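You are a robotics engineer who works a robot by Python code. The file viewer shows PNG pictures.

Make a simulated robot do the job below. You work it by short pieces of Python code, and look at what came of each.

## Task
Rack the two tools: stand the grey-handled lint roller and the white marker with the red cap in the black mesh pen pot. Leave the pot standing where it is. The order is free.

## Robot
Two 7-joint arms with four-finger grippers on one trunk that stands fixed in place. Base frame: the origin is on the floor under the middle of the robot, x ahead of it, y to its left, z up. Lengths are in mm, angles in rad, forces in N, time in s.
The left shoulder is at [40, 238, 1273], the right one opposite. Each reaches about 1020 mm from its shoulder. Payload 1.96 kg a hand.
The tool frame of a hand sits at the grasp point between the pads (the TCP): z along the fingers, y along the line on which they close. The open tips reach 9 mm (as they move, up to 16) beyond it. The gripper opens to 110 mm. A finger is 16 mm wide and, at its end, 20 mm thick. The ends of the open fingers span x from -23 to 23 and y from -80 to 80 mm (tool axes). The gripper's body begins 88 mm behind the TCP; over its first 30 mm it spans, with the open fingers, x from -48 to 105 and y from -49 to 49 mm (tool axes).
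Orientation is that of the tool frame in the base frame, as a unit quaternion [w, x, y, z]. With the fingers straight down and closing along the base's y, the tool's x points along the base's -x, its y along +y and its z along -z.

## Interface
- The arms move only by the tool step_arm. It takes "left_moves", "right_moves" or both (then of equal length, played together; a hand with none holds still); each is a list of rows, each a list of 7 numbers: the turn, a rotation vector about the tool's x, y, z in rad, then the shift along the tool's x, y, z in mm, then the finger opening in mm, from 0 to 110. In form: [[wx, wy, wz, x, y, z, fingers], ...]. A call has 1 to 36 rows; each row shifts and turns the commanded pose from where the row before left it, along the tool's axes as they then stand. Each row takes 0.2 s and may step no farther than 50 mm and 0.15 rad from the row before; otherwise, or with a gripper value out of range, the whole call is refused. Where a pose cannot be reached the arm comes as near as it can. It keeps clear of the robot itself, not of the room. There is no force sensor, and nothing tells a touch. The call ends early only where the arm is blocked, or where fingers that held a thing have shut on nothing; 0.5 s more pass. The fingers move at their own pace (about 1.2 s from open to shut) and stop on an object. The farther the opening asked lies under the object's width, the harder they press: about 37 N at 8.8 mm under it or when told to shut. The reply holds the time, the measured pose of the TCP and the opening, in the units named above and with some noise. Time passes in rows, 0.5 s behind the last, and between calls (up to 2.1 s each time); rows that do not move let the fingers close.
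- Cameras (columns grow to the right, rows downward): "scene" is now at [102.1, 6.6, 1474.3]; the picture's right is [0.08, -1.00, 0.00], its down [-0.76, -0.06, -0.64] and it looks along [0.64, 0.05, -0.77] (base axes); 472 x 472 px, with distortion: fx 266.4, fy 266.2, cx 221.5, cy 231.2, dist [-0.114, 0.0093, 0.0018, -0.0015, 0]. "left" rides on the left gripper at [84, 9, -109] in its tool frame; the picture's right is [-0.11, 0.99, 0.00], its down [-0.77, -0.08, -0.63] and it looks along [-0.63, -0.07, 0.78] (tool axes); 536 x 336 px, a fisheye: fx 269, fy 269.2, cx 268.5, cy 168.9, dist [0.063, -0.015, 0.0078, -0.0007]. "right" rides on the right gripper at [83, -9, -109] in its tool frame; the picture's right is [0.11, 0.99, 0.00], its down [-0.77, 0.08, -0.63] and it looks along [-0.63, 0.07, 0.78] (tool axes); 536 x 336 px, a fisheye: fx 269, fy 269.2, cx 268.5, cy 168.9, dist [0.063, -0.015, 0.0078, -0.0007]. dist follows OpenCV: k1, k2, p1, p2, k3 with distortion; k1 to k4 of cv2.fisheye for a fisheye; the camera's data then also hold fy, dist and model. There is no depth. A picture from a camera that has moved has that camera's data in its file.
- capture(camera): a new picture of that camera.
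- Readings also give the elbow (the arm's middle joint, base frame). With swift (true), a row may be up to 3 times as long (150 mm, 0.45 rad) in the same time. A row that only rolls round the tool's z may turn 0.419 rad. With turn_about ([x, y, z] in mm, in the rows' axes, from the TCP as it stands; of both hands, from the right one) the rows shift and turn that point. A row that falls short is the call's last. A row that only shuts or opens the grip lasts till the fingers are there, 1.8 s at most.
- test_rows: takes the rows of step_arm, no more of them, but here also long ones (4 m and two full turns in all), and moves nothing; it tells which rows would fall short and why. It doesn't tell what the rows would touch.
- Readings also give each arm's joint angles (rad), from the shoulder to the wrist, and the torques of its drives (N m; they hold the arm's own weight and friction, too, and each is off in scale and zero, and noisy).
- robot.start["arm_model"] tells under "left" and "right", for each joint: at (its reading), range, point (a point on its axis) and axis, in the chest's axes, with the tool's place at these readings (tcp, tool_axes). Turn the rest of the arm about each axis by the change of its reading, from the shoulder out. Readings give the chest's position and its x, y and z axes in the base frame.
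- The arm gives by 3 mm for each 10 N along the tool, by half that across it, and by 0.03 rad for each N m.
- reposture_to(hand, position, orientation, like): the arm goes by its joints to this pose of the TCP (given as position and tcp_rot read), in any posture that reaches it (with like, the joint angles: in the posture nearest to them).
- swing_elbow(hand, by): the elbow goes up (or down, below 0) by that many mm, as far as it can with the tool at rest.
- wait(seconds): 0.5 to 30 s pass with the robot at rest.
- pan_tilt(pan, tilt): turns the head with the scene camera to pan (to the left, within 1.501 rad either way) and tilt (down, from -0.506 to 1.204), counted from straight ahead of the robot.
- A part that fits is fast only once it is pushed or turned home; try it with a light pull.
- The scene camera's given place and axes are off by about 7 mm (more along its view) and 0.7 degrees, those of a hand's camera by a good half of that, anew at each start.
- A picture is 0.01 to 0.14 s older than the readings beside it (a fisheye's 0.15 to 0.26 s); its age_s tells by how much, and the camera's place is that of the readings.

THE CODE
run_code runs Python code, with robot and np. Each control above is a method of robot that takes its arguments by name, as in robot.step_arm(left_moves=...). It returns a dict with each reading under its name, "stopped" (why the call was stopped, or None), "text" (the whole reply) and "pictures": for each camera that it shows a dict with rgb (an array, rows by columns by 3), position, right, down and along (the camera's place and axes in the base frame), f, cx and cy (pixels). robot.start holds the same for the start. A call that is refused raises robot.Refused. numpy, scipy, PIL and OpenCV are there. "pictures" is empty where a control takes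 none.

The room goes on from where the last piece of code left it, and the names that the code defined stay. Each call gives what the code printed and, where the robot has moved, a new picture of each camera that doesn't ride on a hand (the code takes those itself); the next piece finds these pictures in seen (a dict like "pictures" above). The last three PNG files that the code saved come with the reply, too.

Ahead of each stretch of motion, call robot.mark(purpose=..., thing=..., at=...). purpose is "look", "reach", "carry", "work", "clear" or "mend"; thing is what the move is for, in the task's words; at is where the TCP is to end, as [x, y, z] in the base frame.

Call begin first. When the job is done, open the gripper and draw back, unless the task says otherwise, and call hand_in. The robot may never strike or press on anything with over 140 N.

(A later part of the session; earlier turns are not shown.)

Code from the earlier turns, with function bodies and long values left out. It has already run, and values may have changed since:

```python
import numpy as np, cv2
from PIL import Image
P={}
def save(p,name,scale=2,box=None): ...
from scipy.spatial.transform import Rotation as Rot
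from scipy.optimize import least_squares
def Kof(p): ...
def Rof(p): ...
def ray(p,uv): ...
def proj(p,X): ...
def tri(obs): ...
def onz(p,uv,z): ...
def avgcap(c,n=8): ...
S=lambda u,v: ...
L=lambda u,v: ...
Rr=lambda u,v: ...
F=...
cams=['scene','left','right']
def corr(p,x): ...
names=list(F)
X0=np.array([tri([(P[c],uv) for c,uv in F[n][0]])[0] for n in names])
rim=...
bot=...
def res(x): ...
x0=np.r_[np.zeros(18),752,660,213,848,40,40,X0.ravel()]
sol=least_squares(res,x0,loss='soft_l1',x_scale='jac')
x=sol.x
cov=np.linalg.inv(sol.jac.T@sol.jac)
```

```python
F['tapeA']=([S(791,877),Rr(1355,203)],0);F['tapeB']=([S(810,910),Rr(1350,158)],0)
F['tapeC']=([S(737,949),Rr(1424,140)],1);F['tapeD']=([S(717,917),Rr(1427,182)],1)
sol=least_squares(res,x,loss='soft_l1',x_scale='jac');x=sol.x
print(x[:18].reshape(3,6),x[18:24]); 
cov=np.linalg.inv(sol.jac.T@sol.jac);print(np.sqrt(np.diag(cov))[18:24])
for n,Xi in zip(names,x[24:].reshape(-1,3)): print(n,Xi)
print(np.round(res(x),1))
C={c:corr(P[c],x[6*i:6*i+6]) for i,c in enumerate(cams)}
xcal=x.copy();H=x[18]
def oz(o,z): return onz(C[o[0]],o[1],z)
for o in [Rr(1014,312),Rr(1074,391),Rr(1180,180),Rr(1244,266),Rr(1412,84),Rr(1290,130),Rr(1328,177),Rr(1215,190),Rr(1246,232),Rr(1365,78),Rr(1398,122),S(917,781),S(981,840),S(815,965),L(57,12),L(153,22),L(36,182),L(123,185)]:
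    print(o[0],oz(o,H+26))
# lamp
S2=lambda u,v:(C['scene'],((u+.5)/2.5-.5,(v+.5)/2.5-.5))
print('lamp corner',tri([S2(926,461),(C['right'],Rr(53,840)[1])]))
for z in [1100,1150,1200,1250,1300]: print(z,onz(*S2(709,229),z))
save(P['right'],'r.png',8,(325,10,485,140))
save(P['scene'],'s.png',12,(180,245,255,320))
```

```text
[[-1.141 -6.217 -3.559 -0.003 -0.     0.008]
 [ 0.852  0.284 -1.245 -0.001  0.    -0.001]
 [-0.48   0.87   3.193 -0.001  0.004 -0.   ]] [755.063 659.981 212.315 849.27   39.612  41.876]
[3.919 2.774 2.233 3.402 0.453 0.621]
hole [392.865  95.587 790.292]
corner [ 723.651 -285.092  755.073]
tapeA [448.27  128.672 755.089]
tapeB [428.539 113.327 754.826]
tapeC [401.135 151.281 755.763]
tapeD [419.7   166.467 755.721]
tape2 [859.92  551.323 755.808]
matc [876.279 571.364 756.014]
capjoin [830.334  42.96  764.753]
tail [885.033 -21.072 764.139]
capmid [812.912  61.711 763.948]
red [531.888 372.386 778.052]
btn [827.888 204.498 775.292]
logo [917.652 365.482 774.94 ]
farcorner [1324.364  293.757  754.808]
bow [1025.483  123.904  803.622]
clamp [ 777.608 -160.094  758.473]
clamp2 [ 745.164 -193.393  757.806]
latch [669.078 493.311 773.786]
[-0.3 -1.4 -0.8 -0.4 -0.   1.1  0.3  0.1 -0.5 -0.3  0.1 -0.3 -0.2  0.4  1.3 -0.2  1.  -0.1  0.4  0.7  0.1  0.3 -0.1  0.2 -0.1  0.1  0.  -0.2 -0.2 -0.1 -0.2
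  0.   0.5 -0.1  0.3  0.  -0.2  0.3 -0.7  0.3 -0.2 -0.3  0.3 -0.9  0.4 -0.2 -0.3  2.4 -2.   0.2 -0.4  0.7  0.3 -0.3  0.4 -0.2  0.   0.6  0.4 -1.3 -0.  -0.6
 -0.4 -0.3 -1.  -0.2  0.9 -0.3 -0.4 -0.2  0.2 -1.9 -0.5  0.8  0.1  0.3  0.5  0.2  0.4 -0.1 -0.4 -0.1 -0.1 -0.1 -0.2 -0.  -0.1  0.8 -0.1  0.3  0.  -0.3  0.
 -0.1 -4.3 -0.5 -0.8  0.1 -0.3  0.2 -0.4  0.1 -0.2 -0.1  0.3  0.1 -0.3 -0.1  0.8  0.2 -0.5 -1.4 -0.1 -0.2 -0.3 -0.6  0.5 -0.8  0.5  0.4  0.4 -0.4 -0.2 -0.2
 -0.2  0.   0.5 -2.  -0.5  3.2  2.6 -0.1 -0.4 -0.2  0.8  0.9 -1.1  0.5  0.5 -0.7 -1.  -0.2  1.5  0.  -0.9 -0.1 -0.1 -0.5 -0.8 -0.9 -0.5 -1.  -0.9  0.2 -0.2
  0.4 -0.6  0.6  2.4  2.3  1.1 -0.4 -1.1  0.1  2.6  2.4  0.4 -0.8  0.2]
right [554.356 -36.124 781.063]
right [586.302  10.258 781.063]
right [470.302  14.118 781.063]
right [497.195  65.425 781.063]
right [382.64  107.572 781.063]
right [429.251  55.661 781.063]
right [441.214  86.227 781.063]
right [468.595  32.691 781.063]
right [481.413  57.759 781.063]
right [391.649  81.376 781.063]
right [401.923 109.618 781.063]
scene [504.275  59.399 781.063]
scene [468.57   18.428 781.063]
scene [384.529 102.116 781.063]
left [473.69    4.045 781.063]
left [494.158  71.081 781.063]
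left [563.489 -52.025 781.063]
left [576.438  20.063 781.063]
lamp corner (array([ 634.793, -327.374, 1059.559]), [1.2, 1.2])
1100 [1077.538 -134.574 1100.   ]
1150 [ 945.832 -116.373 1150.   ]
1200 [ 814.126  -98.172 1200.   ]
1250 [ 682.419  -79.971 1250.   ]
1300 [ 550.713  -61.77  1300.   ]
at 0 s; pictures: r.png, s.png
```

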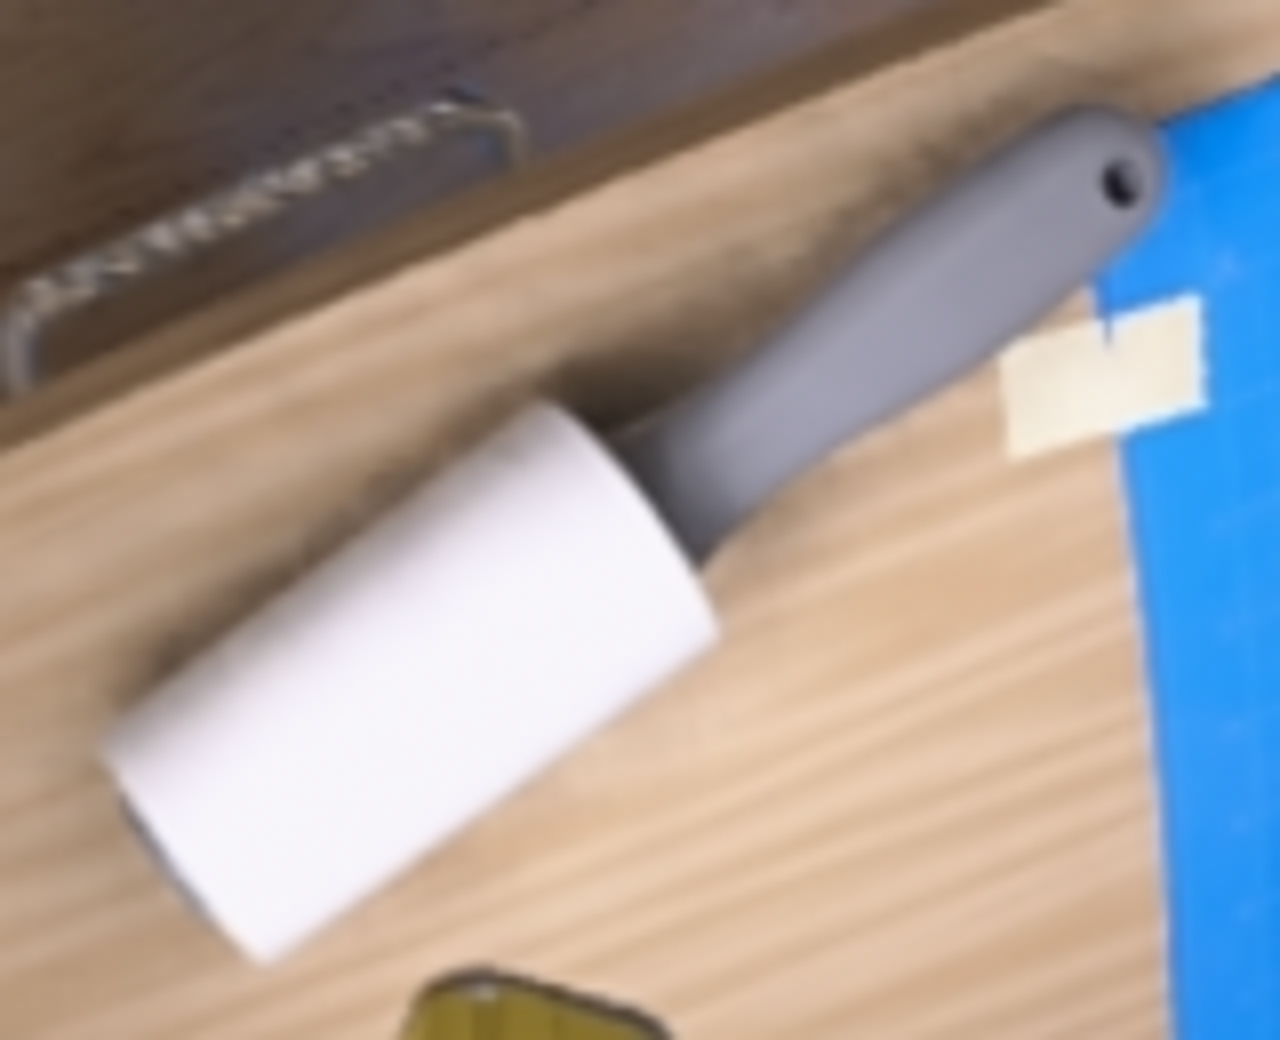

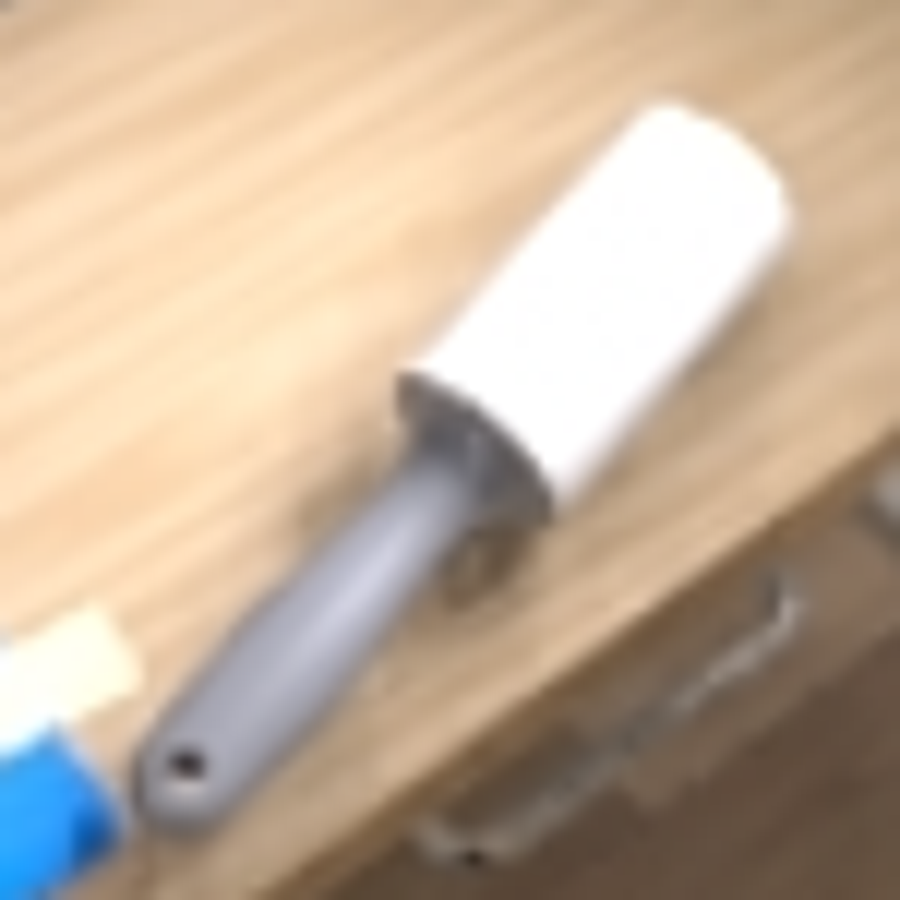

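```python
AM=robot.start['arm_model'];CH=np.array(robot.start['chest position'])
def fk(h,q,full=False):
    a=AM[h];R=np.eye(3);t=np.zeros(3);pts=[]
    for i in range(7):
        p=np.array(a['point'][i]);ax=np.array(a['axis'][i]);ax=ax/np.linalg.norm(ax)
        pts.append(R@p+t+CH)
        Ri=Rot.from_rotvec(ax*(q[i]-a['at'][i])).as_matrix()
        t=t+R@(p-Ri@p);R=R@Ri
    T=R@np.array(a['tcp'])+t+CH;Rt=R@np.array(a['tool_axes']).T
    return (T,Rt,pts) if full else (T,Rt)
def ik(h,p,R,q0,w=3):
    rg=np.array(AM[h]['range']);q0=np.clip(q0,rg[:,0]+1e-3,rg[:,1]-1e-3)
    def f(q):
        T,Rt=fk(h,q);return np.r_[T-p,300*Rot.from_matrix(Rt@R.T).as_rotvec(),w*(q-q0)]
    s=least_squares(f,q0,bounds=(rg[:,0],rg[:,1]));return s.x,np.linalg.norm(s.fun[:6])
def q2R(q): return Rot.from_quat([q[1],q[2],q[3],q[0]]).as_matrix()
def R2q(R):
    q=Rot.from_matrix(R).as_quat();return [q[3],q[0],q[1],q[2]]
def frame(xa,za):
    za=np.array(za,float);za/=np.linalg.norm(za);xa=np.array(xa,float);xa-=za*(xa@za);xa/=np.linalg.norm(xa)
    return np.c_[xa,np.cross(za,xa),za]
Z=np.array([0,0,1.]);rad=np.radians
hd=lambda d:np.array([np.cos(rad(d)),np.sin(rad(d)),0])
st=robot.start
cur={h:(np.array(st[h+'_position']),q2R(st[h+'_tcp_rot'])) for h in['left','right']}
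def row(p0,R0,p1,R1,g): return list(Rot.from_matrix(R0.T@R1).as_rotvec())+list(R0.T@(p1-p0))+[g]
def longrows(h,poses,g=50):
    p,R=cur[h];rows=[]
    for p1,R1 in poses: rows.append([float(v) for v in row(p,R,np.array(p1,float),R1,g)]);p,R=np.array(p1,float),R1
    return rows
m=np.array([0.652,-0.758,0]);m/=np.linalg.norm(m)
def follow(h,poses,q,start=None,n=8):
    p,R=start or cur[h]
    for p1,R1 in poses:
        rv=Rot.from_matrix(R1@R.T).as_rotvec();e=0
        for t in np.linspace(0,1,n+1)[1:]:
            q,ee=ik(h,p+(np.array(p1)-p)*t,Rot.from_rotvec(rv*t).as_matrix()@R,q);e=max(e,ee)
        print('   ',np.round(p1),q,round(e,1),'elbow',fk(h,q,True)[2][3].round());p,R=np.array(p1,float),R1
    return q
ql=np.array(st['left_joint angles'])
for al in [25,30,35,45]:
  for sg in [-1,1]:
    a=rad(al);R=frame(sg*m,np.sin(a)*m-np.cos(a)*Z);p=np.array([810,65,782.])
    print(al,sg);poses=[(p+70*Z-20*m,R),(p,R)]
    follow('left',poses,ql)
    print(robot.test_rows(left_moves=longrows('left',poses))['text'])
```

```text
25 -1
    [797.  80. 852.] [ 1.021  0.206 -0.903  0.936  1.392 -1.439  0.051] 0.0 elbow [ 424.  304. 1062.]
    [810.  65. 782.] [ 1.022  0.079 -0.9    0.612  1.335 -1.229 -0.196] 0.0 elbow [ 428.  247. 1060.]
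every row is in reach
25 1
    [797.  80. 852.] [ 1.495  0.223 -2.164  0.934  2.246 -0.722  3.002] 0.3 elbow [ 474.  310. 1222.]
    [810.  65. 782.] [ 1.315  0.104 -2.067  0.612  2.309 -0.778  2.818] 0.0 elbow [ 464.  255. 1146.]
every row is in reach
30 -1
    [797.  80. 852.] [ 0.979  0.238 -0.874  1.     1.372 -1.356  0.014] 0.0 elbow [ 413.  318. 1048.]
    [810.  65. 782.] [ 0.973  0.121 -0.868  0.705  1.326 -1.165 -0.22 ] 0.0 elbow [ 417.  267. 1042.]
every row is in reach
30 1
    [797.  80. 852.] [ 1.467  0.279 -2.095  0.998  2.137 -0.631  3.002] 0.4 elbow [ 468.  333. 1212.]
    [810.  65. 782.] [ 1.295  0.167 -1.988  0.705  2.204 -0.674  2.806] 0.0 elbow [ 460.  282. 1140.]
every row is in reach
35 -1
    [797.  80. 852.] [ 0.937  0.265 -0.845  1.05   1.358 -1.267 -0.034] 0.0 elbow [ 401.  330. 1035.]
    [810.  65. 782.] [ 0.929  0.153 -0.837  0.77   1.326 -1.091 -0.267] 0.0 elbow [ 406.  281. 1027.]
every row is in reach
35 1
    [797.  80. 852.] [ 1.422  0.333 -2.007  1.048  2.02  -0.559  3.002] 0.4 elbow [ 460.  355. 1196.]
    [810.  65. 782.] [ 1.255  0.221 -1.887  0.77   2.1   -0.595  2.783] 0.0 elbow [ 453.  305. 1128.]
every row is in reach
45 -1
    [797.  80. 852.] [ 0.858  0.303 -0.79   1.115  1.353 -1.079 -0.165] 0.0 elbow [ 379.  348. 1010.]
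    [810.  65. 782.] [ 0.85   0.192 -0.774  0.844  1.368 -0.932 -0.421] 0.0 elbow [ 384.  300. 1002.]
every row is in reach
45 1
    [797.  80. 852.] [ 0.927  0.356 -0.974  1.115  1.425 -0.963  3.002] 0.1 elbow [ 389.  367. 1034.]
    [810.  65. 782.] [ 0.899  0.233 -0.948  0.844  1.466 -0.843  2.739] 0.0 elbow [ 393.  314. 1017.]
every row is in reach
at 0 s; pictures: scene
```

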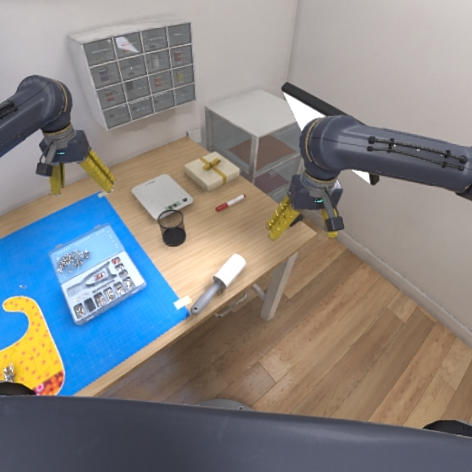

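```python
POT=np.array([660,212.3,755.])
for al in [5,10,15,20]:
    a=rad(al);R=frame(-m,np.sin(a)*m-np.cos(a)*Z);p=np.array([811,64,777.])
    print(al);poses=[(p+70*Z,R),(p,R)]
    follow('left',poses,ql)
    print(robot.test_rows(left_moves=longrows('left',poses))['text'])
a=rad(18);R=frame(-m,np.sin(a)*m-np.cos(a)*Z)
for head in [20,0,-20,-40,-60,-80,-100]:
    Rf=frame(Z,np.cos(a)*hd(head)-np.sin(a)*Z);pf=POT-42*hd(head)+130*Z
    poses=[(p+70*Z,R),(p,R),(p+70*Z,R),(np.array([620,330,1020.]),Rf),(pf+120*Z,Rf),(pf,Rf)]
    print('head',head,np.degrees(Rot.from_matrix(Rf@R.T).magnitude()))
    follow('left',poses,ql,n=12)
    print(robot.test_rows(left_moves=longrows('left',poses))['text'])
```

```text
5
    [811.  64. 847.] [ 1.274 -0.133 -1.067  0.177  1.48  -1.521 -0.135] 9.8 elbow [ 459.  151. 1162.]
    [811.  64. 777.] [ 1.19  -0.128 -1.108  0.171  1.438 -1.368 -0.194] 26.6 elbow [ 448.  152. 1125.]
left hand would fall short: row 1, 2 (row 1: the arm is stretched; short by 13.0 mm and 0.035 rad; no clear posture reaches the last pose from here; it does with the tool turned by [-0.035, -0.524, 0.035] rad about the base axes)
10
    [811.  64. 847.] [ 1.227 -0.059 -1.017  0.339  1.455 -1.511 -0.092] 0.3 elbow [ 459.  184. 1142.]
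    [811.  64. 777.] [ 1.179 -0.115 -1.045  0.171  1.415 -1.304 -0.258] 15.4 elbow [ 449.  159. 1122.]
left hand would fall short: row 2 (row 2: the arm is stretched; short by 47.0 mm and 0.0 rad; no clear posture reaches the last pose from here; it does with the tool turned by [-0.035, -0.524, 0.07] rad about the base axes)
15
    [811.  64. 847.] [ 1.155  0.04  -0.978  0.576  1.428 -1.504 -0.011] 0.1 elbow [ 452.  229. 1111.]
    [811.  64. 777.] [ 1.167 -0.102 -0.975  0.171  1.394 -1.24  -0.329] 4.8 elbow [ 448.  166. 1119.]
left hand would fall short: row 2 (row 2: the arm is stretched; short by 9.0 mm and 0.0 rad; no clear posture reaches the last pose from here; it does with the tool turned by [-0.052, -0.506, 0.087] rad about the base axes)
20
    [811.  64. 847.] [ 1.102  0.1   -0.944  0.712  1.405 -1.454  0.001] 0.1 elbow [ 443.  256. 1091.]
    [811.  64. 777.] [ 1.09  -0.001 -0.941  0.415  1.364 -1.245 -0.245] 0.0 elbow [ 440.  211. 1086.]
every row is in reach
head 20 132.5896899248338
    [811.  64. 847.] [ 1.118  0.075 -0.94   0.663  1.402 -1.484 -0.001] 0.0 elbow [ 446.  245. 1097.]
    [811.  64. 777.] [ 1.127 -0.053 -0.934  0.29   1.364 -1.242 -0.297] 0.1 elbow [ 445.  189. 1102.]
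    [811.  64. 847.] [ 1.119  0.075 -0.942  0.663  1.403 -1.483 -0.002] 0.0 elbow [ 446.  245. 1097.]
    [ 620.  330. 1020.] [ 1.267  0.928 -1.761  2.215  0.574 -1.985 -0.661] 0.0 elbow [ 315.  573. 1181.]
    [ 621.  198. 1005.] [ 1.124  0.612 -1.616  2.147  0.773 -2.385 -0.516] 0.0 elbow [ 382.  466. 1107.]
    [621. 198. 885.] [ 1.044  0.561 -1.805  1.934  0.534 -2.186 -0.437] 0.0 elbow [ 374.  446. 1070.]
every row is in reach
head 0 145.6955098371297
    [811.  64. 847.] [ 1.118  0.075 -0.94   0.663  1.402 -1.484 -0.001] 0.0 elbow [ 446.  245. 1097.]
    [811.  64. 777.] [ 1.127 -0.053 -0.934  0.29   1.364 -1.242 -0.297] 0.1 elbow [ 445.  189. 1102.]
    [811.  64. 847.] [ 1.119  0.075 -0.942  0.663  1.403 -1.483 -0.002] 0.0 elbow [ 446.  245. 1097.]
    [ 620.  330. 1020.] [ 1.203  1.115 -1.694  2.221  0.188 -1.319 -1.066] 0.0 elbow [ 247.  621. 1189.]
    [ 618.  212. 1005.] [ 1.125  0.836 -1.64   2.234  0.327 -1.689 -0.981] 0.0 elbow [ 328.  544. 1133.]
    [618. 212. 885.] [ 0.979  0.771 -1.744  2.015  0.049 -1.562 -0.865] 0.0 elbow [ 318.  523. 1079.]
every row is in reach
head -20 159.39646349175385
    [811.  64. 847.] [ 1.118  0.075 -0.94   0.663  1.402 -1.484 -0.001] 0.0 elbow [ 446.  245. 1097.]
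    [811.  64. 777.] [ 1.127 -0.053 -0.934  0.29   1.364 -1.242 -0.297] 0.1 elbow [ 445.  189. 1102.]
    [811.  64. 847.] [ 1.119  0.075 -0.942  0.663  1.403 -1.483 -0.002] 0.0 elbow [ 446.  245. 1097.]
    [ 620.  330. 1020.] [ 1.108  1.242 -1.557  2.117 -0.046 -0.639 -1.382] 0.0 elbow [ 195.  647. 1196.]
    [ 621.  227. 1005.] [ 1.082  1.03  -1.563  2.18   0.064 -0.961 -1.35 ] 0.0 elbow [ 265.  601. 1154.]
    [621. 227. 885.] [ 0.857  0.942 -1.552  1.965 -0.296 -0.858 -1.191] 0.0 elbow [ 256.  577. 1086.]
every row is in reach
head -40 173.4280463863087
    [811.  64. 847.] [ 1.118  0.075 -0.94   0.663  1.402 -1.484 -0.001] 0.0 elbow [ 446.  245. 1097.]
    [811.  64. 777.] [ 1.127 -0.053 -0.934  0.29   1.364 -1.242 -0.297] 0.1 elbow [ 445.  189. 1102.]
    [811.  64. 847.] [ 1.119  0.075 -0.942  0.663  1.403 -1.483 -0.002] 0.0 elbow [ 446.  245. 1097.]
    [ 620.  330. 1020.] [ 1.123  1.274 -1.531  1.928 -0.095  0.005 -1.746] 0.0 elbow [ 185.  652. 1205.]
    [ 628.  239. 1005.] [ 1.116  1.12  -1.549  2.    -0.032 -0.257 -1.694] 0.0 elbow [ 239.  622. 1176.]
    [628. 239. 885.] [ 0.682  0.991 -1.223  1.794 -0.329 -0.117 -1.706] 0.0 elbow [ 217.  592. 1072.]
every row is in reach
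head -60 172.43893763631334
    [811.  64. 847.] [ 1.118  0.075 -0.94   0.663  1.402 -1.484 -0.001] 0.0 elbow [ 446.  245. 1097.]
    [811.  64. 777.] [ 1.127 -0.053 -0.934  0.29   1.364 -1.242 -0.297] 0.1 elbow [ 445.  189. 1102.]
    [811.  64. 847.] [ 1.119  0.075 -0.942  0.663  1.403 -1.483 -0.002] 0.0 elbow [ 446.  245. 1097.]
    [ 620.  330. 1020.] [ 0.533  1.06  -0.591  1.679  2.414 -0.88   2.236] 0.0 elbow [ 181.  615. 1087.]
    [ 639.  249. 1005.] [ 0.623  0.95  -0.72   1.728  2.177 -0.744  2.371] 0.0 elbow [ 220.  586. 1065.]
    [639. 249. 885.] [ 0.462  0.806 -0.649  1.524  2.259 -0.797  2.073] 0.0 elbow [206. 544. 998.]
every row is in reach
head -80 158.42278683273182
    [811.  64. 847.] [ 1.118  0.075 -0.94   0.663  1.402 -1.484 -0.001] 0.0 elbow [ 446.  245. 1097.]
    [811.  64. 777.] [ 1.127 -0.053 -0.934  0.29   1.364 -1.242 -0.297] 0.1 elbow [ 445.  189. 1102.]
    [811.  64. 847.] [ 1.119  0.075 -0.942  0.663  1.403 -1.483 -0.002] 0.0 elbow [ 446.  245. 1097.]
    [ 620.  330. 1020.] [ 0.743  0.963 -0.711  1.388  2.749 -1.433  2.149] 0.0 elbow [ 240.  589. 1091.]
    [ 653.  254. 1005.] [ 0.792  0.831 -0.761  1.383  2.609 -1.322  2.178] 0.0 elbow [ 280.  550. 1069.]
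    [653. 254. 885.] [ 0.685  0.713 -0.746  1.155  2.615 -1.38   1.956] 0.0 elbow [ 279.  511. 1018.]
every row is in reach
head -100 144.75435356344707
    [811.  64. 847.] [ 1.118  0.075 -0.94   0.663  1.402 -1.484 -0.001] 0.0 elbow [ 446.  245. 1097.]
    [811.  64. 777.] [ 1.127 -0.053 -0.934  0.29   1.364 -1.242 -0.297] 0.1 elbow [ 445.  189. 1102.]
    [811.  64. 847.] [ 1.119  0.075 -0.942  0.663  1.403 -1.483 -0.002] 0.0 elbow [ 446.  245. 1097.]
    [ 620.  330. 1020.] [ 0.779  0.618 -0.249  1.077  2.862 -2.421  2.645] 4.5 elbow [ 318.  488. 1036.]
    [ 667.  254. 1005.] [ 0.861  0.447 -0.235  0.945  2.687 -2.396  2.596] 1.7 elbow [ 365.  423. 1036.]
    [667. 254. 885.] [ 0.863  0.351 -0.158  0.58   2.475 -2.429  2.259] 0.0 elbow [ 377.  386. 1027.]
left hand would fall short: row 4 (row 4: joint 5 at its end (1 is at the shoulder); short by 51.0 mm and 0.349 rad; another posture of the arm reaches the last pose)
at 0 s; pictures: scene
```

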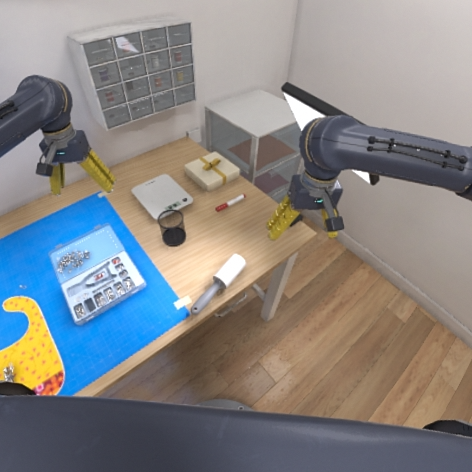

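```python
from scipy.special import comb
def bez(pts,t):
    pts=np.array(pts,float);n=len(pts)-1
    return sum(comb(n,i)*t**i*(1-t)**(n-i)*pts[i] for i in range(n+1))
def sm(t,a,b):
    s=np.clip((t-a)/(b-a),0,1);return s*s*(3-2*s)
grip={'left':110.,'right':110.}
def plan(h,ctrl,R1,g1=None,rspan=None,gspan=(0,1),v=38,w=0.125,start=None,g0=None,nmin=2):
    p0,R0=start or cur[h];g0=grip[h] if g0 is None else g0;g1=g0 if g1 is None else g1
    rv=Rot.from_matrix(R1@R0.T).as_rotvec();pts=[p0]+list(ctrl)
    fr=(lambda t:t) if rspan is None else (lambda t:sm(t,*rspan))
    ts=np.linspace(0,1,401);ps=np.array([bez(pts,t) for t in ts]);an=np.array([fr(t) for t in ts])*np.linalg.norm(rv)
    c=np.r_[0,np.cumsum(((np.linalg.norm(np.diff(ps,axis=0),axis=1)/v)**4+(np.diff(an)/w)**4)**.25+1e-9)]
    n=nmin
    while True:
        k=np.arange(n);sp=np.minimum(1,np.minimum((k+1)/3,(n-k)/3.5))
        if sp.sum()>=c[-1]:break
        n+=1
    tt=np.interp(np.cumsum(sp)/sp.sum()*c[-1],c,ts)
    return [(bez(pts,t),Rot.from_rotvec(rv*fr(t)).as_matrix()@R0,g0+(g1-g0)*sm(t,*gspan)) for t in tt]
def torows(h,path):
    p,R=cur[h];rows=[]
    for p1,R1,g in path: rows.append([float(v) for v in row(p,R,p1,R1,g)]);p,R=p1,R1
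    return rows
def go(test=False,**paths):
    global last
    n=max(len(p) for p in paths.values());kw={}
    for h,p in paths.items(): kw[h+'_moves']=torows(h,list(p)+[p[-1]]*(n-len(p)))
    if test: print(n,'rows:',robot.test_rows(**kw)['text']);return
    last=r=robot.step_arm(**kw);print('stopped',r['stopped'],'t',r['time'])
    for h,p in paths.items():
        cur[h]=p[-1][:2];grip[h]=p[-1][2]
        print(h,r[h+'_position'],'err',np.array(r[h+'_position'])-cur[h][0],Rot.from_matrix(q2R(r[h+'_tcp_rot'])@cur[h][1].T).as_rotvec(),'grip',r[h+'_grip_width'],r[h+'_joint angles'],r[h+'_joint torques'],r[h+'_elbow'])
    return r
def boxpts(a,b,n=6): return np.array(np.meshgrid(*[np.linspace(a[i],b[i],n) for i in range(3)])).reshape(3,-1).T
def handpts(g): return np.r_[boxpts([-23,-g/2-25,-88],[23,g/2+25,16]),boxpts([-48,-49,-170],[48,49,-88]),boxpts([48,-30,-118],[105,30,-88]),boxpts([48,-30,-165],[115,30,-118])]
def dcyl(X,c,r,ztop):
    a=np.hypot(X[:,0]-c[0],X[:,1]-c[1])-r;b=X[:,2]-ztop
    return np.where((a<0)&(b<0),np.maximum(a,b),np.hypot(np.maximum(a,0),np.maximum(b,0))).min()
aL=rad(23);RgL=frame(-m,np.sin(aL)*m-np.cos(aL)*Z);pgL=np.array([811,64,781.])
pre=pgL+60*Z
pathL=plan('left',[np.array([760,140,990.]),pre],RgL,50,rspan=(0,.95))
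print([round(dcyl(handpts(g)@R.T+p,POT,42,852)) for p,R,g in pathL])
print([round(dcyl(handpts(50)@RgL.T+pgL+dz*Z,POT,42,852)) for dz in [60,40,20,0]])
go(test=True,left=pathL)
u=np.array([570-382.5,-13-104.5,0]);u/=np.linalg.norm(u);print(u)
qr=np.array(st['right_joint angles'])
for al in [10,20]:
  aR=rad(al);RgR=frame(-u,np.sin(aR)*u-np.cos(aR)*Z);pgR=np.array([430,74,780.])
  for head in [60,75,90]:
    Rf=frame(Z,np.cos(aR)*hd(head)-np.sin(aR)*Z);pf=POT+170*Z
    poses=[(pgR+70*Z,RgR),(pgR,RgR),(pgR+150*Z,RgR),(pf+120*Z,Rf),(pf,Rf)]
    print(al,head,np.degrees(Rot.from_matrix(Rf@RgR.T).magnitude()));follow('right',poses,qr,n=12)
    print(robot.test_rows(right_moves=longrows('right',poses))['text'])
```

```text
[188, 176, 164, 154, 143, 131, 118, 105, 92, 86, 88, 98, 82, 59, 50, 48]
[48, 37, 21, 13]
16 rows: every row is in reach
[ 0.847 -0.531  0.   ]
10 60 118.8098868225937
    [430.  74. 850.] [ 1.402  0.032 -1.946  1.864  1.686 -1.68   3.002] 0.1 elbow [ 474. -222. 1187.]
    [430.  74. 780.] [ 1.272  0.027 -1.987  1.756  1.549 -1.632  2.941] 0.0 elbow [ 459. -220. 1131.]
    [430.  74. 930.] [ 1.64   0.005 -1.976  1.948  1.837 -1.562  3.002] 0.0 elbow [ 481. -210. 1291.]
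    [ 660.  212. 1045.] [ 0.604 -0.096 -0.599  1.596  1.008 -0.934  3.002] 1.3 elbow [ 311. -178.  928.]
    [660. 212. 925.] [ 0.523 -0.055 -0.671  1.395  1.139 -0.65   2.64 ] 0.0 elbow [ 282. -193.  905.]
every row is in reach
10 75 110.68296517571571
    [430.  74. 850.] [ 1.402  0.032 -1.946  1.864  1.686 -1.68   3.002] 0.1 elbow [ 474. -222. 1187.]
    [430.  74. 780.] [ 1.272  0.027 -1.987  1.756  1.549 -1.632  2.941] 0.0 elbow [ 459. -220. 1131.]
    [430.  74. 930.] [ 1.64   0.005 -1.976  1.948  1.837 -1.562  3.002] 0.0 elbow [ 481. -210. 1291.]
    [ 660.  212. 1045.] [ 1.023  0.201 -1.205  1.439  1.711 -0.438  2.651] 0.0 elbow [ 421. -296. 1055.]
    [660. 212. 925.] [ 0.793  0.105 -1.039  1.225  1.942 -0.554  2.164] 0.0 elbow [ 366. -256.  975.]
every row is in reach
10 90 103.56173503889828
    [430.  74. 850.] [ 1.402  0.032 -1.946  1.864  1.686 -1.68   3.002] 0.1 elbow [ 474. -222. 1187.]
    [430.  74. 780.] [ 1.272  0.027 -1.987  1.756  1.549 -1.632  2.941] 0.0 elbow [ 459. -220. 1131.]
    [430.  74. 930.] [ 1.64   0.005 -1.976  1.948  1.837 -1.562  3.002] 0.0 elbow [ 481. -210. 1291.]
    [ 660.  212. 1045.] [ 1.026  0.124 -1.083  1.205  2.287 -0.861  2.208] 0.0 elbow [ 426. -264. 1057.]
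    [660. 212. 925.] [ 0.879  0.033 -1.003  0.957  2.359 -0.981  1.93 ] 0.0 elbow [ 392. -225. 1004.]
every row is in reach
20 60 118.80988682259367
    [430.  74. 850.] [ 1.868 -0.401 -2.49   1.84   1.716 -0.953  3.002] 14.4 elbow [ 429.  -47. 1366.]
    [430.  74. 780.] [ 1.684 -0.401 -2.551  1.712  1.643 -0.988  3.002] 19.3 elbow [ 440.  -48. 1291.]
    [430.  74. 930.] [ 2.084 -0.401 -2.42   1.965  1.793 -0.901  3.002] 18.9 elbow [ 399.  -45. 1448.]
    [ 660.  212. 1045.] [ 1.799  0.012 -2.341  1.606  2.43   0.574  2.453] 7.2 elbow [ 476. -220. 1351.]
    [660. 212. 925.] [ 1.546 -0.002 -2.343  1.437  2.254  0.599  2.445] 0.0 elbow [ 481. -214. 1239.]
right hand would fall short: row 1, 2, 3, 4 (row 1: joint 7 at its end (1 is at the shoulder); short by 43.0 mm and 0.122 rad; another posture of the arm reaches the last pose)
20 75 110.6829651757157
    [430.  74. 850.] [ 1.868 -0.401 -2.49   1.84   1.716 -0.953  3.002] 14.4 elbow [ 429.  -47. 1366.]
    [430.  74. 780.] [ 1.684 -0.401 -2.551  1.712  1.643 -0.988  3.002] 19.3 elbow [ 440.  -48. 1291.]
    [430.  74. 930.] [ 2.084 -0.401 -2.42   1.965  1.793 -0.901  3.002] 18.9 elbow [ 399.  -45. 1448.]
    [ 660.  212. 1045.] [ 1.461  0.212 -1.81   1.457  1.972 -0.099  2.698] 0.0 elbow [ 475. -300. 1218.]
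    [660. 212. 925.] [ 1.112  0.181 -1.548  1.279  1.997 -0.275  2.387] 0.0 elbow [ 435. -285. 1079.]
right hand would fall short: row 1, 2, 3 (row 1: joint 7 at its end (1 is at the shoulder); short by 43.0 mm and 0.122 rad; another posture of the arm reaches the last pose)
20 90 103.56173503889828
    [430.  74. 850.] [ 1.868 -0.401 -2.49   1.84   1.716 -0.953  3.002] 14.4 elbow [ 429.  -47. 1366.]
    [430.  74. 780.] [ 1.684 -0.401 -2.551  1.712  1.643 -0.988  3.002] 19.3 elbow [ 440.  -48. 1291.]
    [430.  74. 930.] [ 2.084 -0.401 -2.42   1.965  1.793 -0.901  3.002] 18.9 elbow [ 399.  -45. 1448.]
    [ 660.  212. 1045.] [ 1.307  0.179 -1.523  1.236  2.529 -0.651  2.16 ] 0.0 elbow [ 466. -284. 1160.]
    [660. 212. 925.] [ 1.103  0.11  -1.446  1.035  2.545 -0.739  1.941] 0.0 elbow [ 437. -254. 1077.]
right hand would fall short: row 1, 2, 3 (row 1: joint 7 at its end (1 is at the shoulder); short by 43.0 mm and 0.122 rad; another posture of the arm reaches the last pose)
at 0 s; pictures: scene
```

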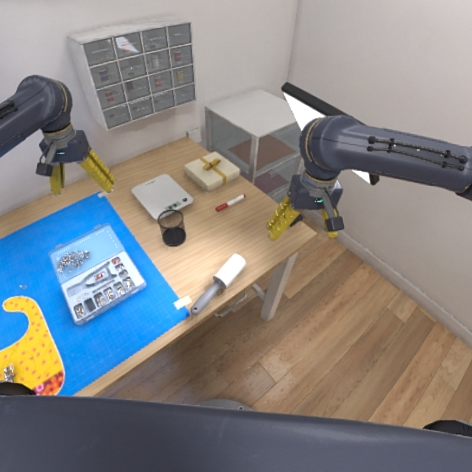

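```python
from PIL import ImageDraw
def overlay(p,name,scale,box,sets,r=2):
    im=Image.fromarray(p['rgb']).crop(box);im=im.resize((int(im.width*scale),int(im.height*scale)),Image.BICUBIC);d=ImageDraw.Draw(im)
    for X,col in sets:
        for uv in (proj(p,X)-box[:2]+.5)*scale-.5: d.ellipse([uv[0]-r,uv[1]-r,uv[0]+r,uv[1]+r],fill=col)
    im.save(name)
def tw(h,X): return np.atleast_2d(X)@cur[h][1].T+cur[h][0]
for h,box,yy in [('left',(20,100,130,210),9),('right',(255,150,365,260),-9)]:
    overlay(C['scene'],h+'.png',9,box,[(tw(h,[84,yy,-109]),'red'),(tw(h,[[105,yy,z] for z in[-118,-130,-140,-150,-165]]),'cyan'),(tw(h,[[sx*23,sy*55,9] for sx in(-1,1) for sy in(-1,1)]),'lime')],3)
for al in [0,5]:
  aR=rad(al);RgR=frame(-u,np.sin(aR)*u-np.cos(aR)*Z)
  for head in [70,80]:
    Rf=frame(Z,np.cos(aR)*hd(head)-np.sin(aR)*Z);pf=POT+170*Z
    poses=[(pgR+70*Z,RgR),(pgR,RgR),(pgR+150*Z,RgR),(pf+120*Z,Rf),(pf,Rf)]
    print(al,head);follow('right',poses,qr,n=12)
    print(robot.test_rows(right_moves=longrows('right',poses))['text'])
```

```text
0 70
    [430.  74. 850.] [ 1.271  0.133 -1.764  1.831  1.747 -1.72   2.838] 0.0 elbow [ 460. -265. 1137.]
    [430.  74. 780.] [ 1.146  0.127 -1.787  1.725  1.607 -1.664  2.749] 0.0 elbow [ 440. -262. 1084.]
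    [430.  74. 930.] [ 1.422  0.134 -1.725  1.913  1.914 -1.755  2.903] 0.0 elbow [ 476. -265. 1203.]
    [ 660.  212. 1045.] [ 0.754  0.087 -0.868  1.453  1.596 -0.515  2.492] 0.0 elbow [ 358. -252.  965.]
    [660. 212. 925.] [ 0.587 -0.022 -0.711  1.205  1.924 -0.651  1.938] 0.0 elbow [ 305. -207.  920.]
every row is in reach
0 80
    [430.  74. 850.] [ 1.271  0.133 -1.764  1.831  1.747 -1.72   2.838] 0.0 elbow [ 460. -265. 1137.]
    [430.  74. 780.] [ 1.146  0.127 -1.787  1.725  1.607 -1.664  2.749] 0.0 elbow [ 440. -262. 1084.]
    [430.  74. 930.] [ 1.422  0.134 -1.725  1.913  1.914 -1.755  2.903] 0.0 elbow [ 476. -265. 1203.]
    [ 660.  212. 1045.] [ 0.793  0.06  -0.815  1.319  1.996 -0.758  2.227] 0.0 elbow [ 371. -241.  979.]
    [660. 212. 925.] [ 0.666 -0.038 -0.695  1.052  2.154 -0.914  1.868] 0.0 elbow [ 332. -200.  942.]
every row is in reach
5 70
    [430.  74. 850.] [ 1.289  0.1   -1.8    1.85   1.716 -1.776  2.929] 0.0 elbow [ 463. -251. 1143.]
    [430.  74. 780.] [ 1.161  0.097 -1.827  1.744  1.57  -1.719  2.844] 0.0 elbow [ 442. -249. 1089.]
    [430.  74. 930.] [ 1.443  0.1   -1.758  1.932  1.888 -1.808  2.99 ] 0.0 elbow [ 478. -250. 1211.]
    [ 660.  212. 1045.] [ 0.795  0.104 -0.9    1.48   1.45  -0.577  2.713] 0.0 elbow [ 370. -259.  978.]
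    [660. 212. 925.] [ 0.641  0.03  -0.817  1.253  1.78  -0.587  2.144] 0.0 elbow [ 322. -227.  932.]
every row is in reach
5 80
    [430.  74. 850.] [ 1.289  0.1   -1.8    1.85   1.716 -1.776  2.929] 0.0 elbow [ 463. -251. 1143.]
    [430.  74. 780.] [ 1.161  0.097 -1.827  1.744  1.57  -1.719  2.844] 0.0 elbow [ 442. -249. 1089.]
    [430.  74. 930.] [ 1.443  0.1   -1.758  1.932  1.888 -1.808  2.99 ] 0.0 elbow [ 478. -250. 1211.]
    [ 660.  212. 1045.] [ 0.836  0.083 -0.861  1.348  1.887 -0.766  2.384] 0.0 elbow [ 382. -250.  993.]
    [660. 212. 925.] [ 0.694 -0.007 -0.755  1.105  2.04  -0.871  2.005] 0.0 elbow [ 340. -213.  949.]
every row is in reach
at 0 s; pictures: scene, left.png, right.png
```

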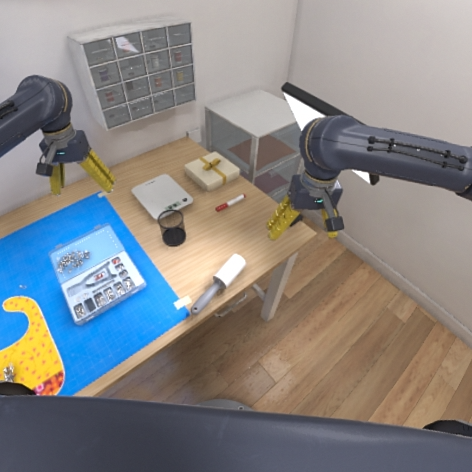

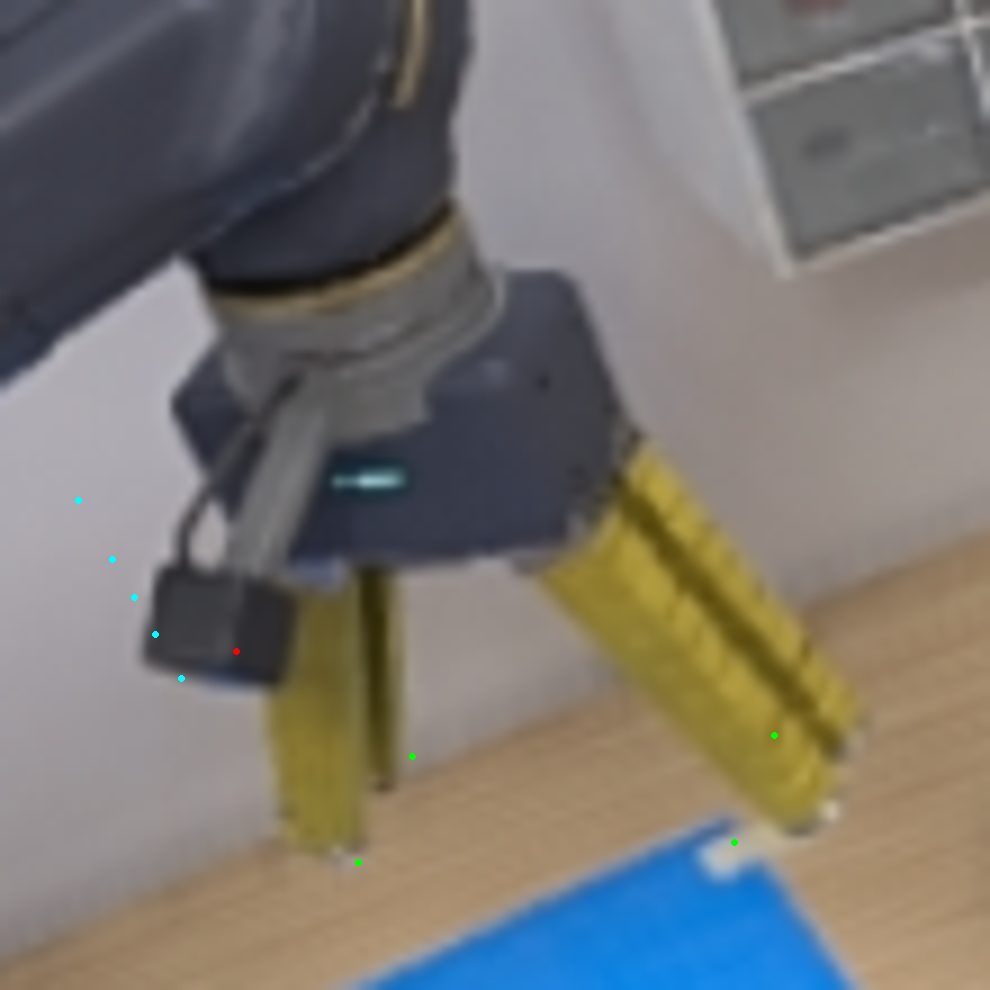

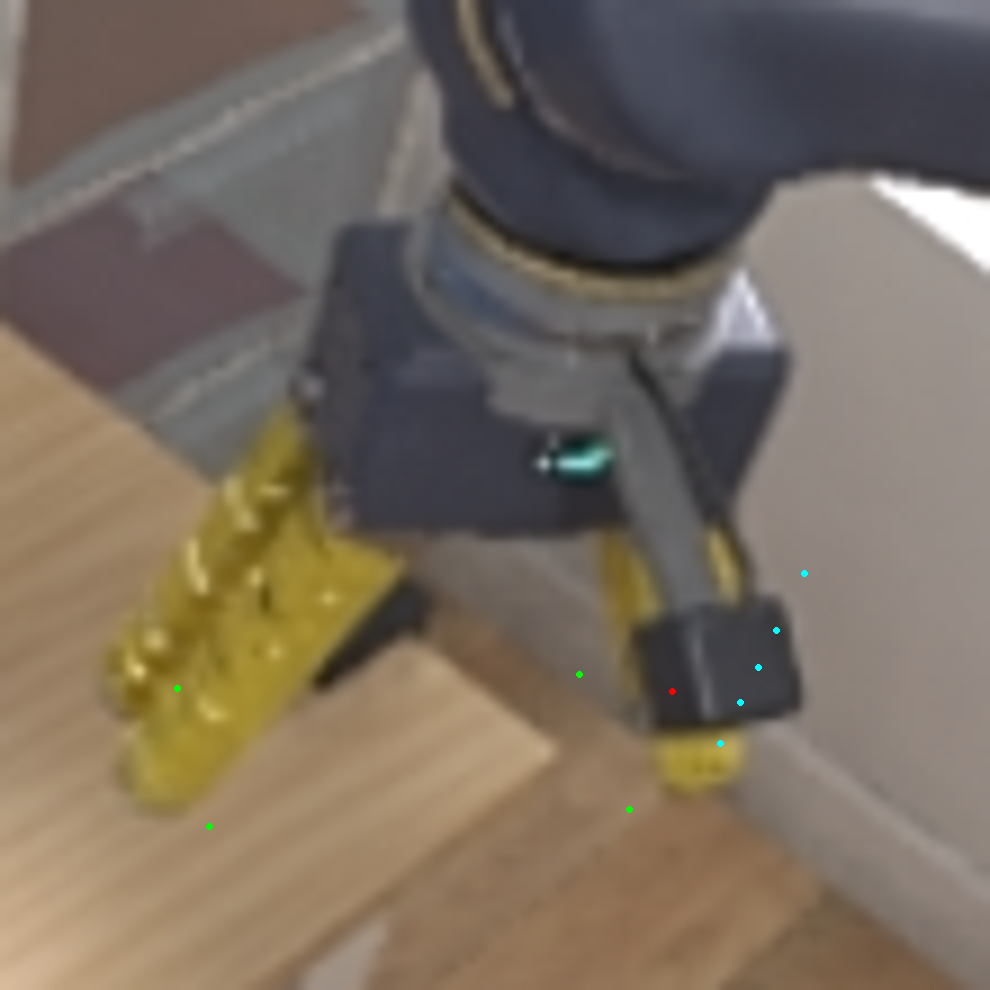

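```python
def handpts(g): return np.r_[boxpts([-23,-g/2-25,-88],[23,g/2+25,16]),boxpts([-48,-55,-170],[48,55,-88]),boxpts([48,-30,-142],[108,30,-105])]
aL=rad(22);RgL=frame(-m,np.sin(aL)*m-np.cos(aL)*Z);pgL=np.array([812,63,781.]);pre=pgL+50*Z
pathL=plan('left',[np.array([770,130,980.]),pre],RgL,50,rspan=(0,.95))
robot.mark(purpose='reach',thing='white marker with the red cap',at=pgL.tolist())
r=go(left=pathL)
P1={c:avgcap(c,5) for c in cams}
save(P1['left'],'l.png',3);save(P1['right'],'r.png',6,(240,130,480,280))
```

```text
stopped None t 4.1
left [812.6, 62.2, 830.7] err [ 0.6 -0.8 -0.3] [-0.002 -0.002  0.001] grip 50.4 [1.059, 0.091, -0.874, 0.709, 1.34, -1.407, -0.051] [32.41, -1.21, 5.65, 8.38, 0.1, 0.46, -0.01] [439.4, 251.4, 1075.1]
at 4 s; pictures: scene, l.png, r.png
```

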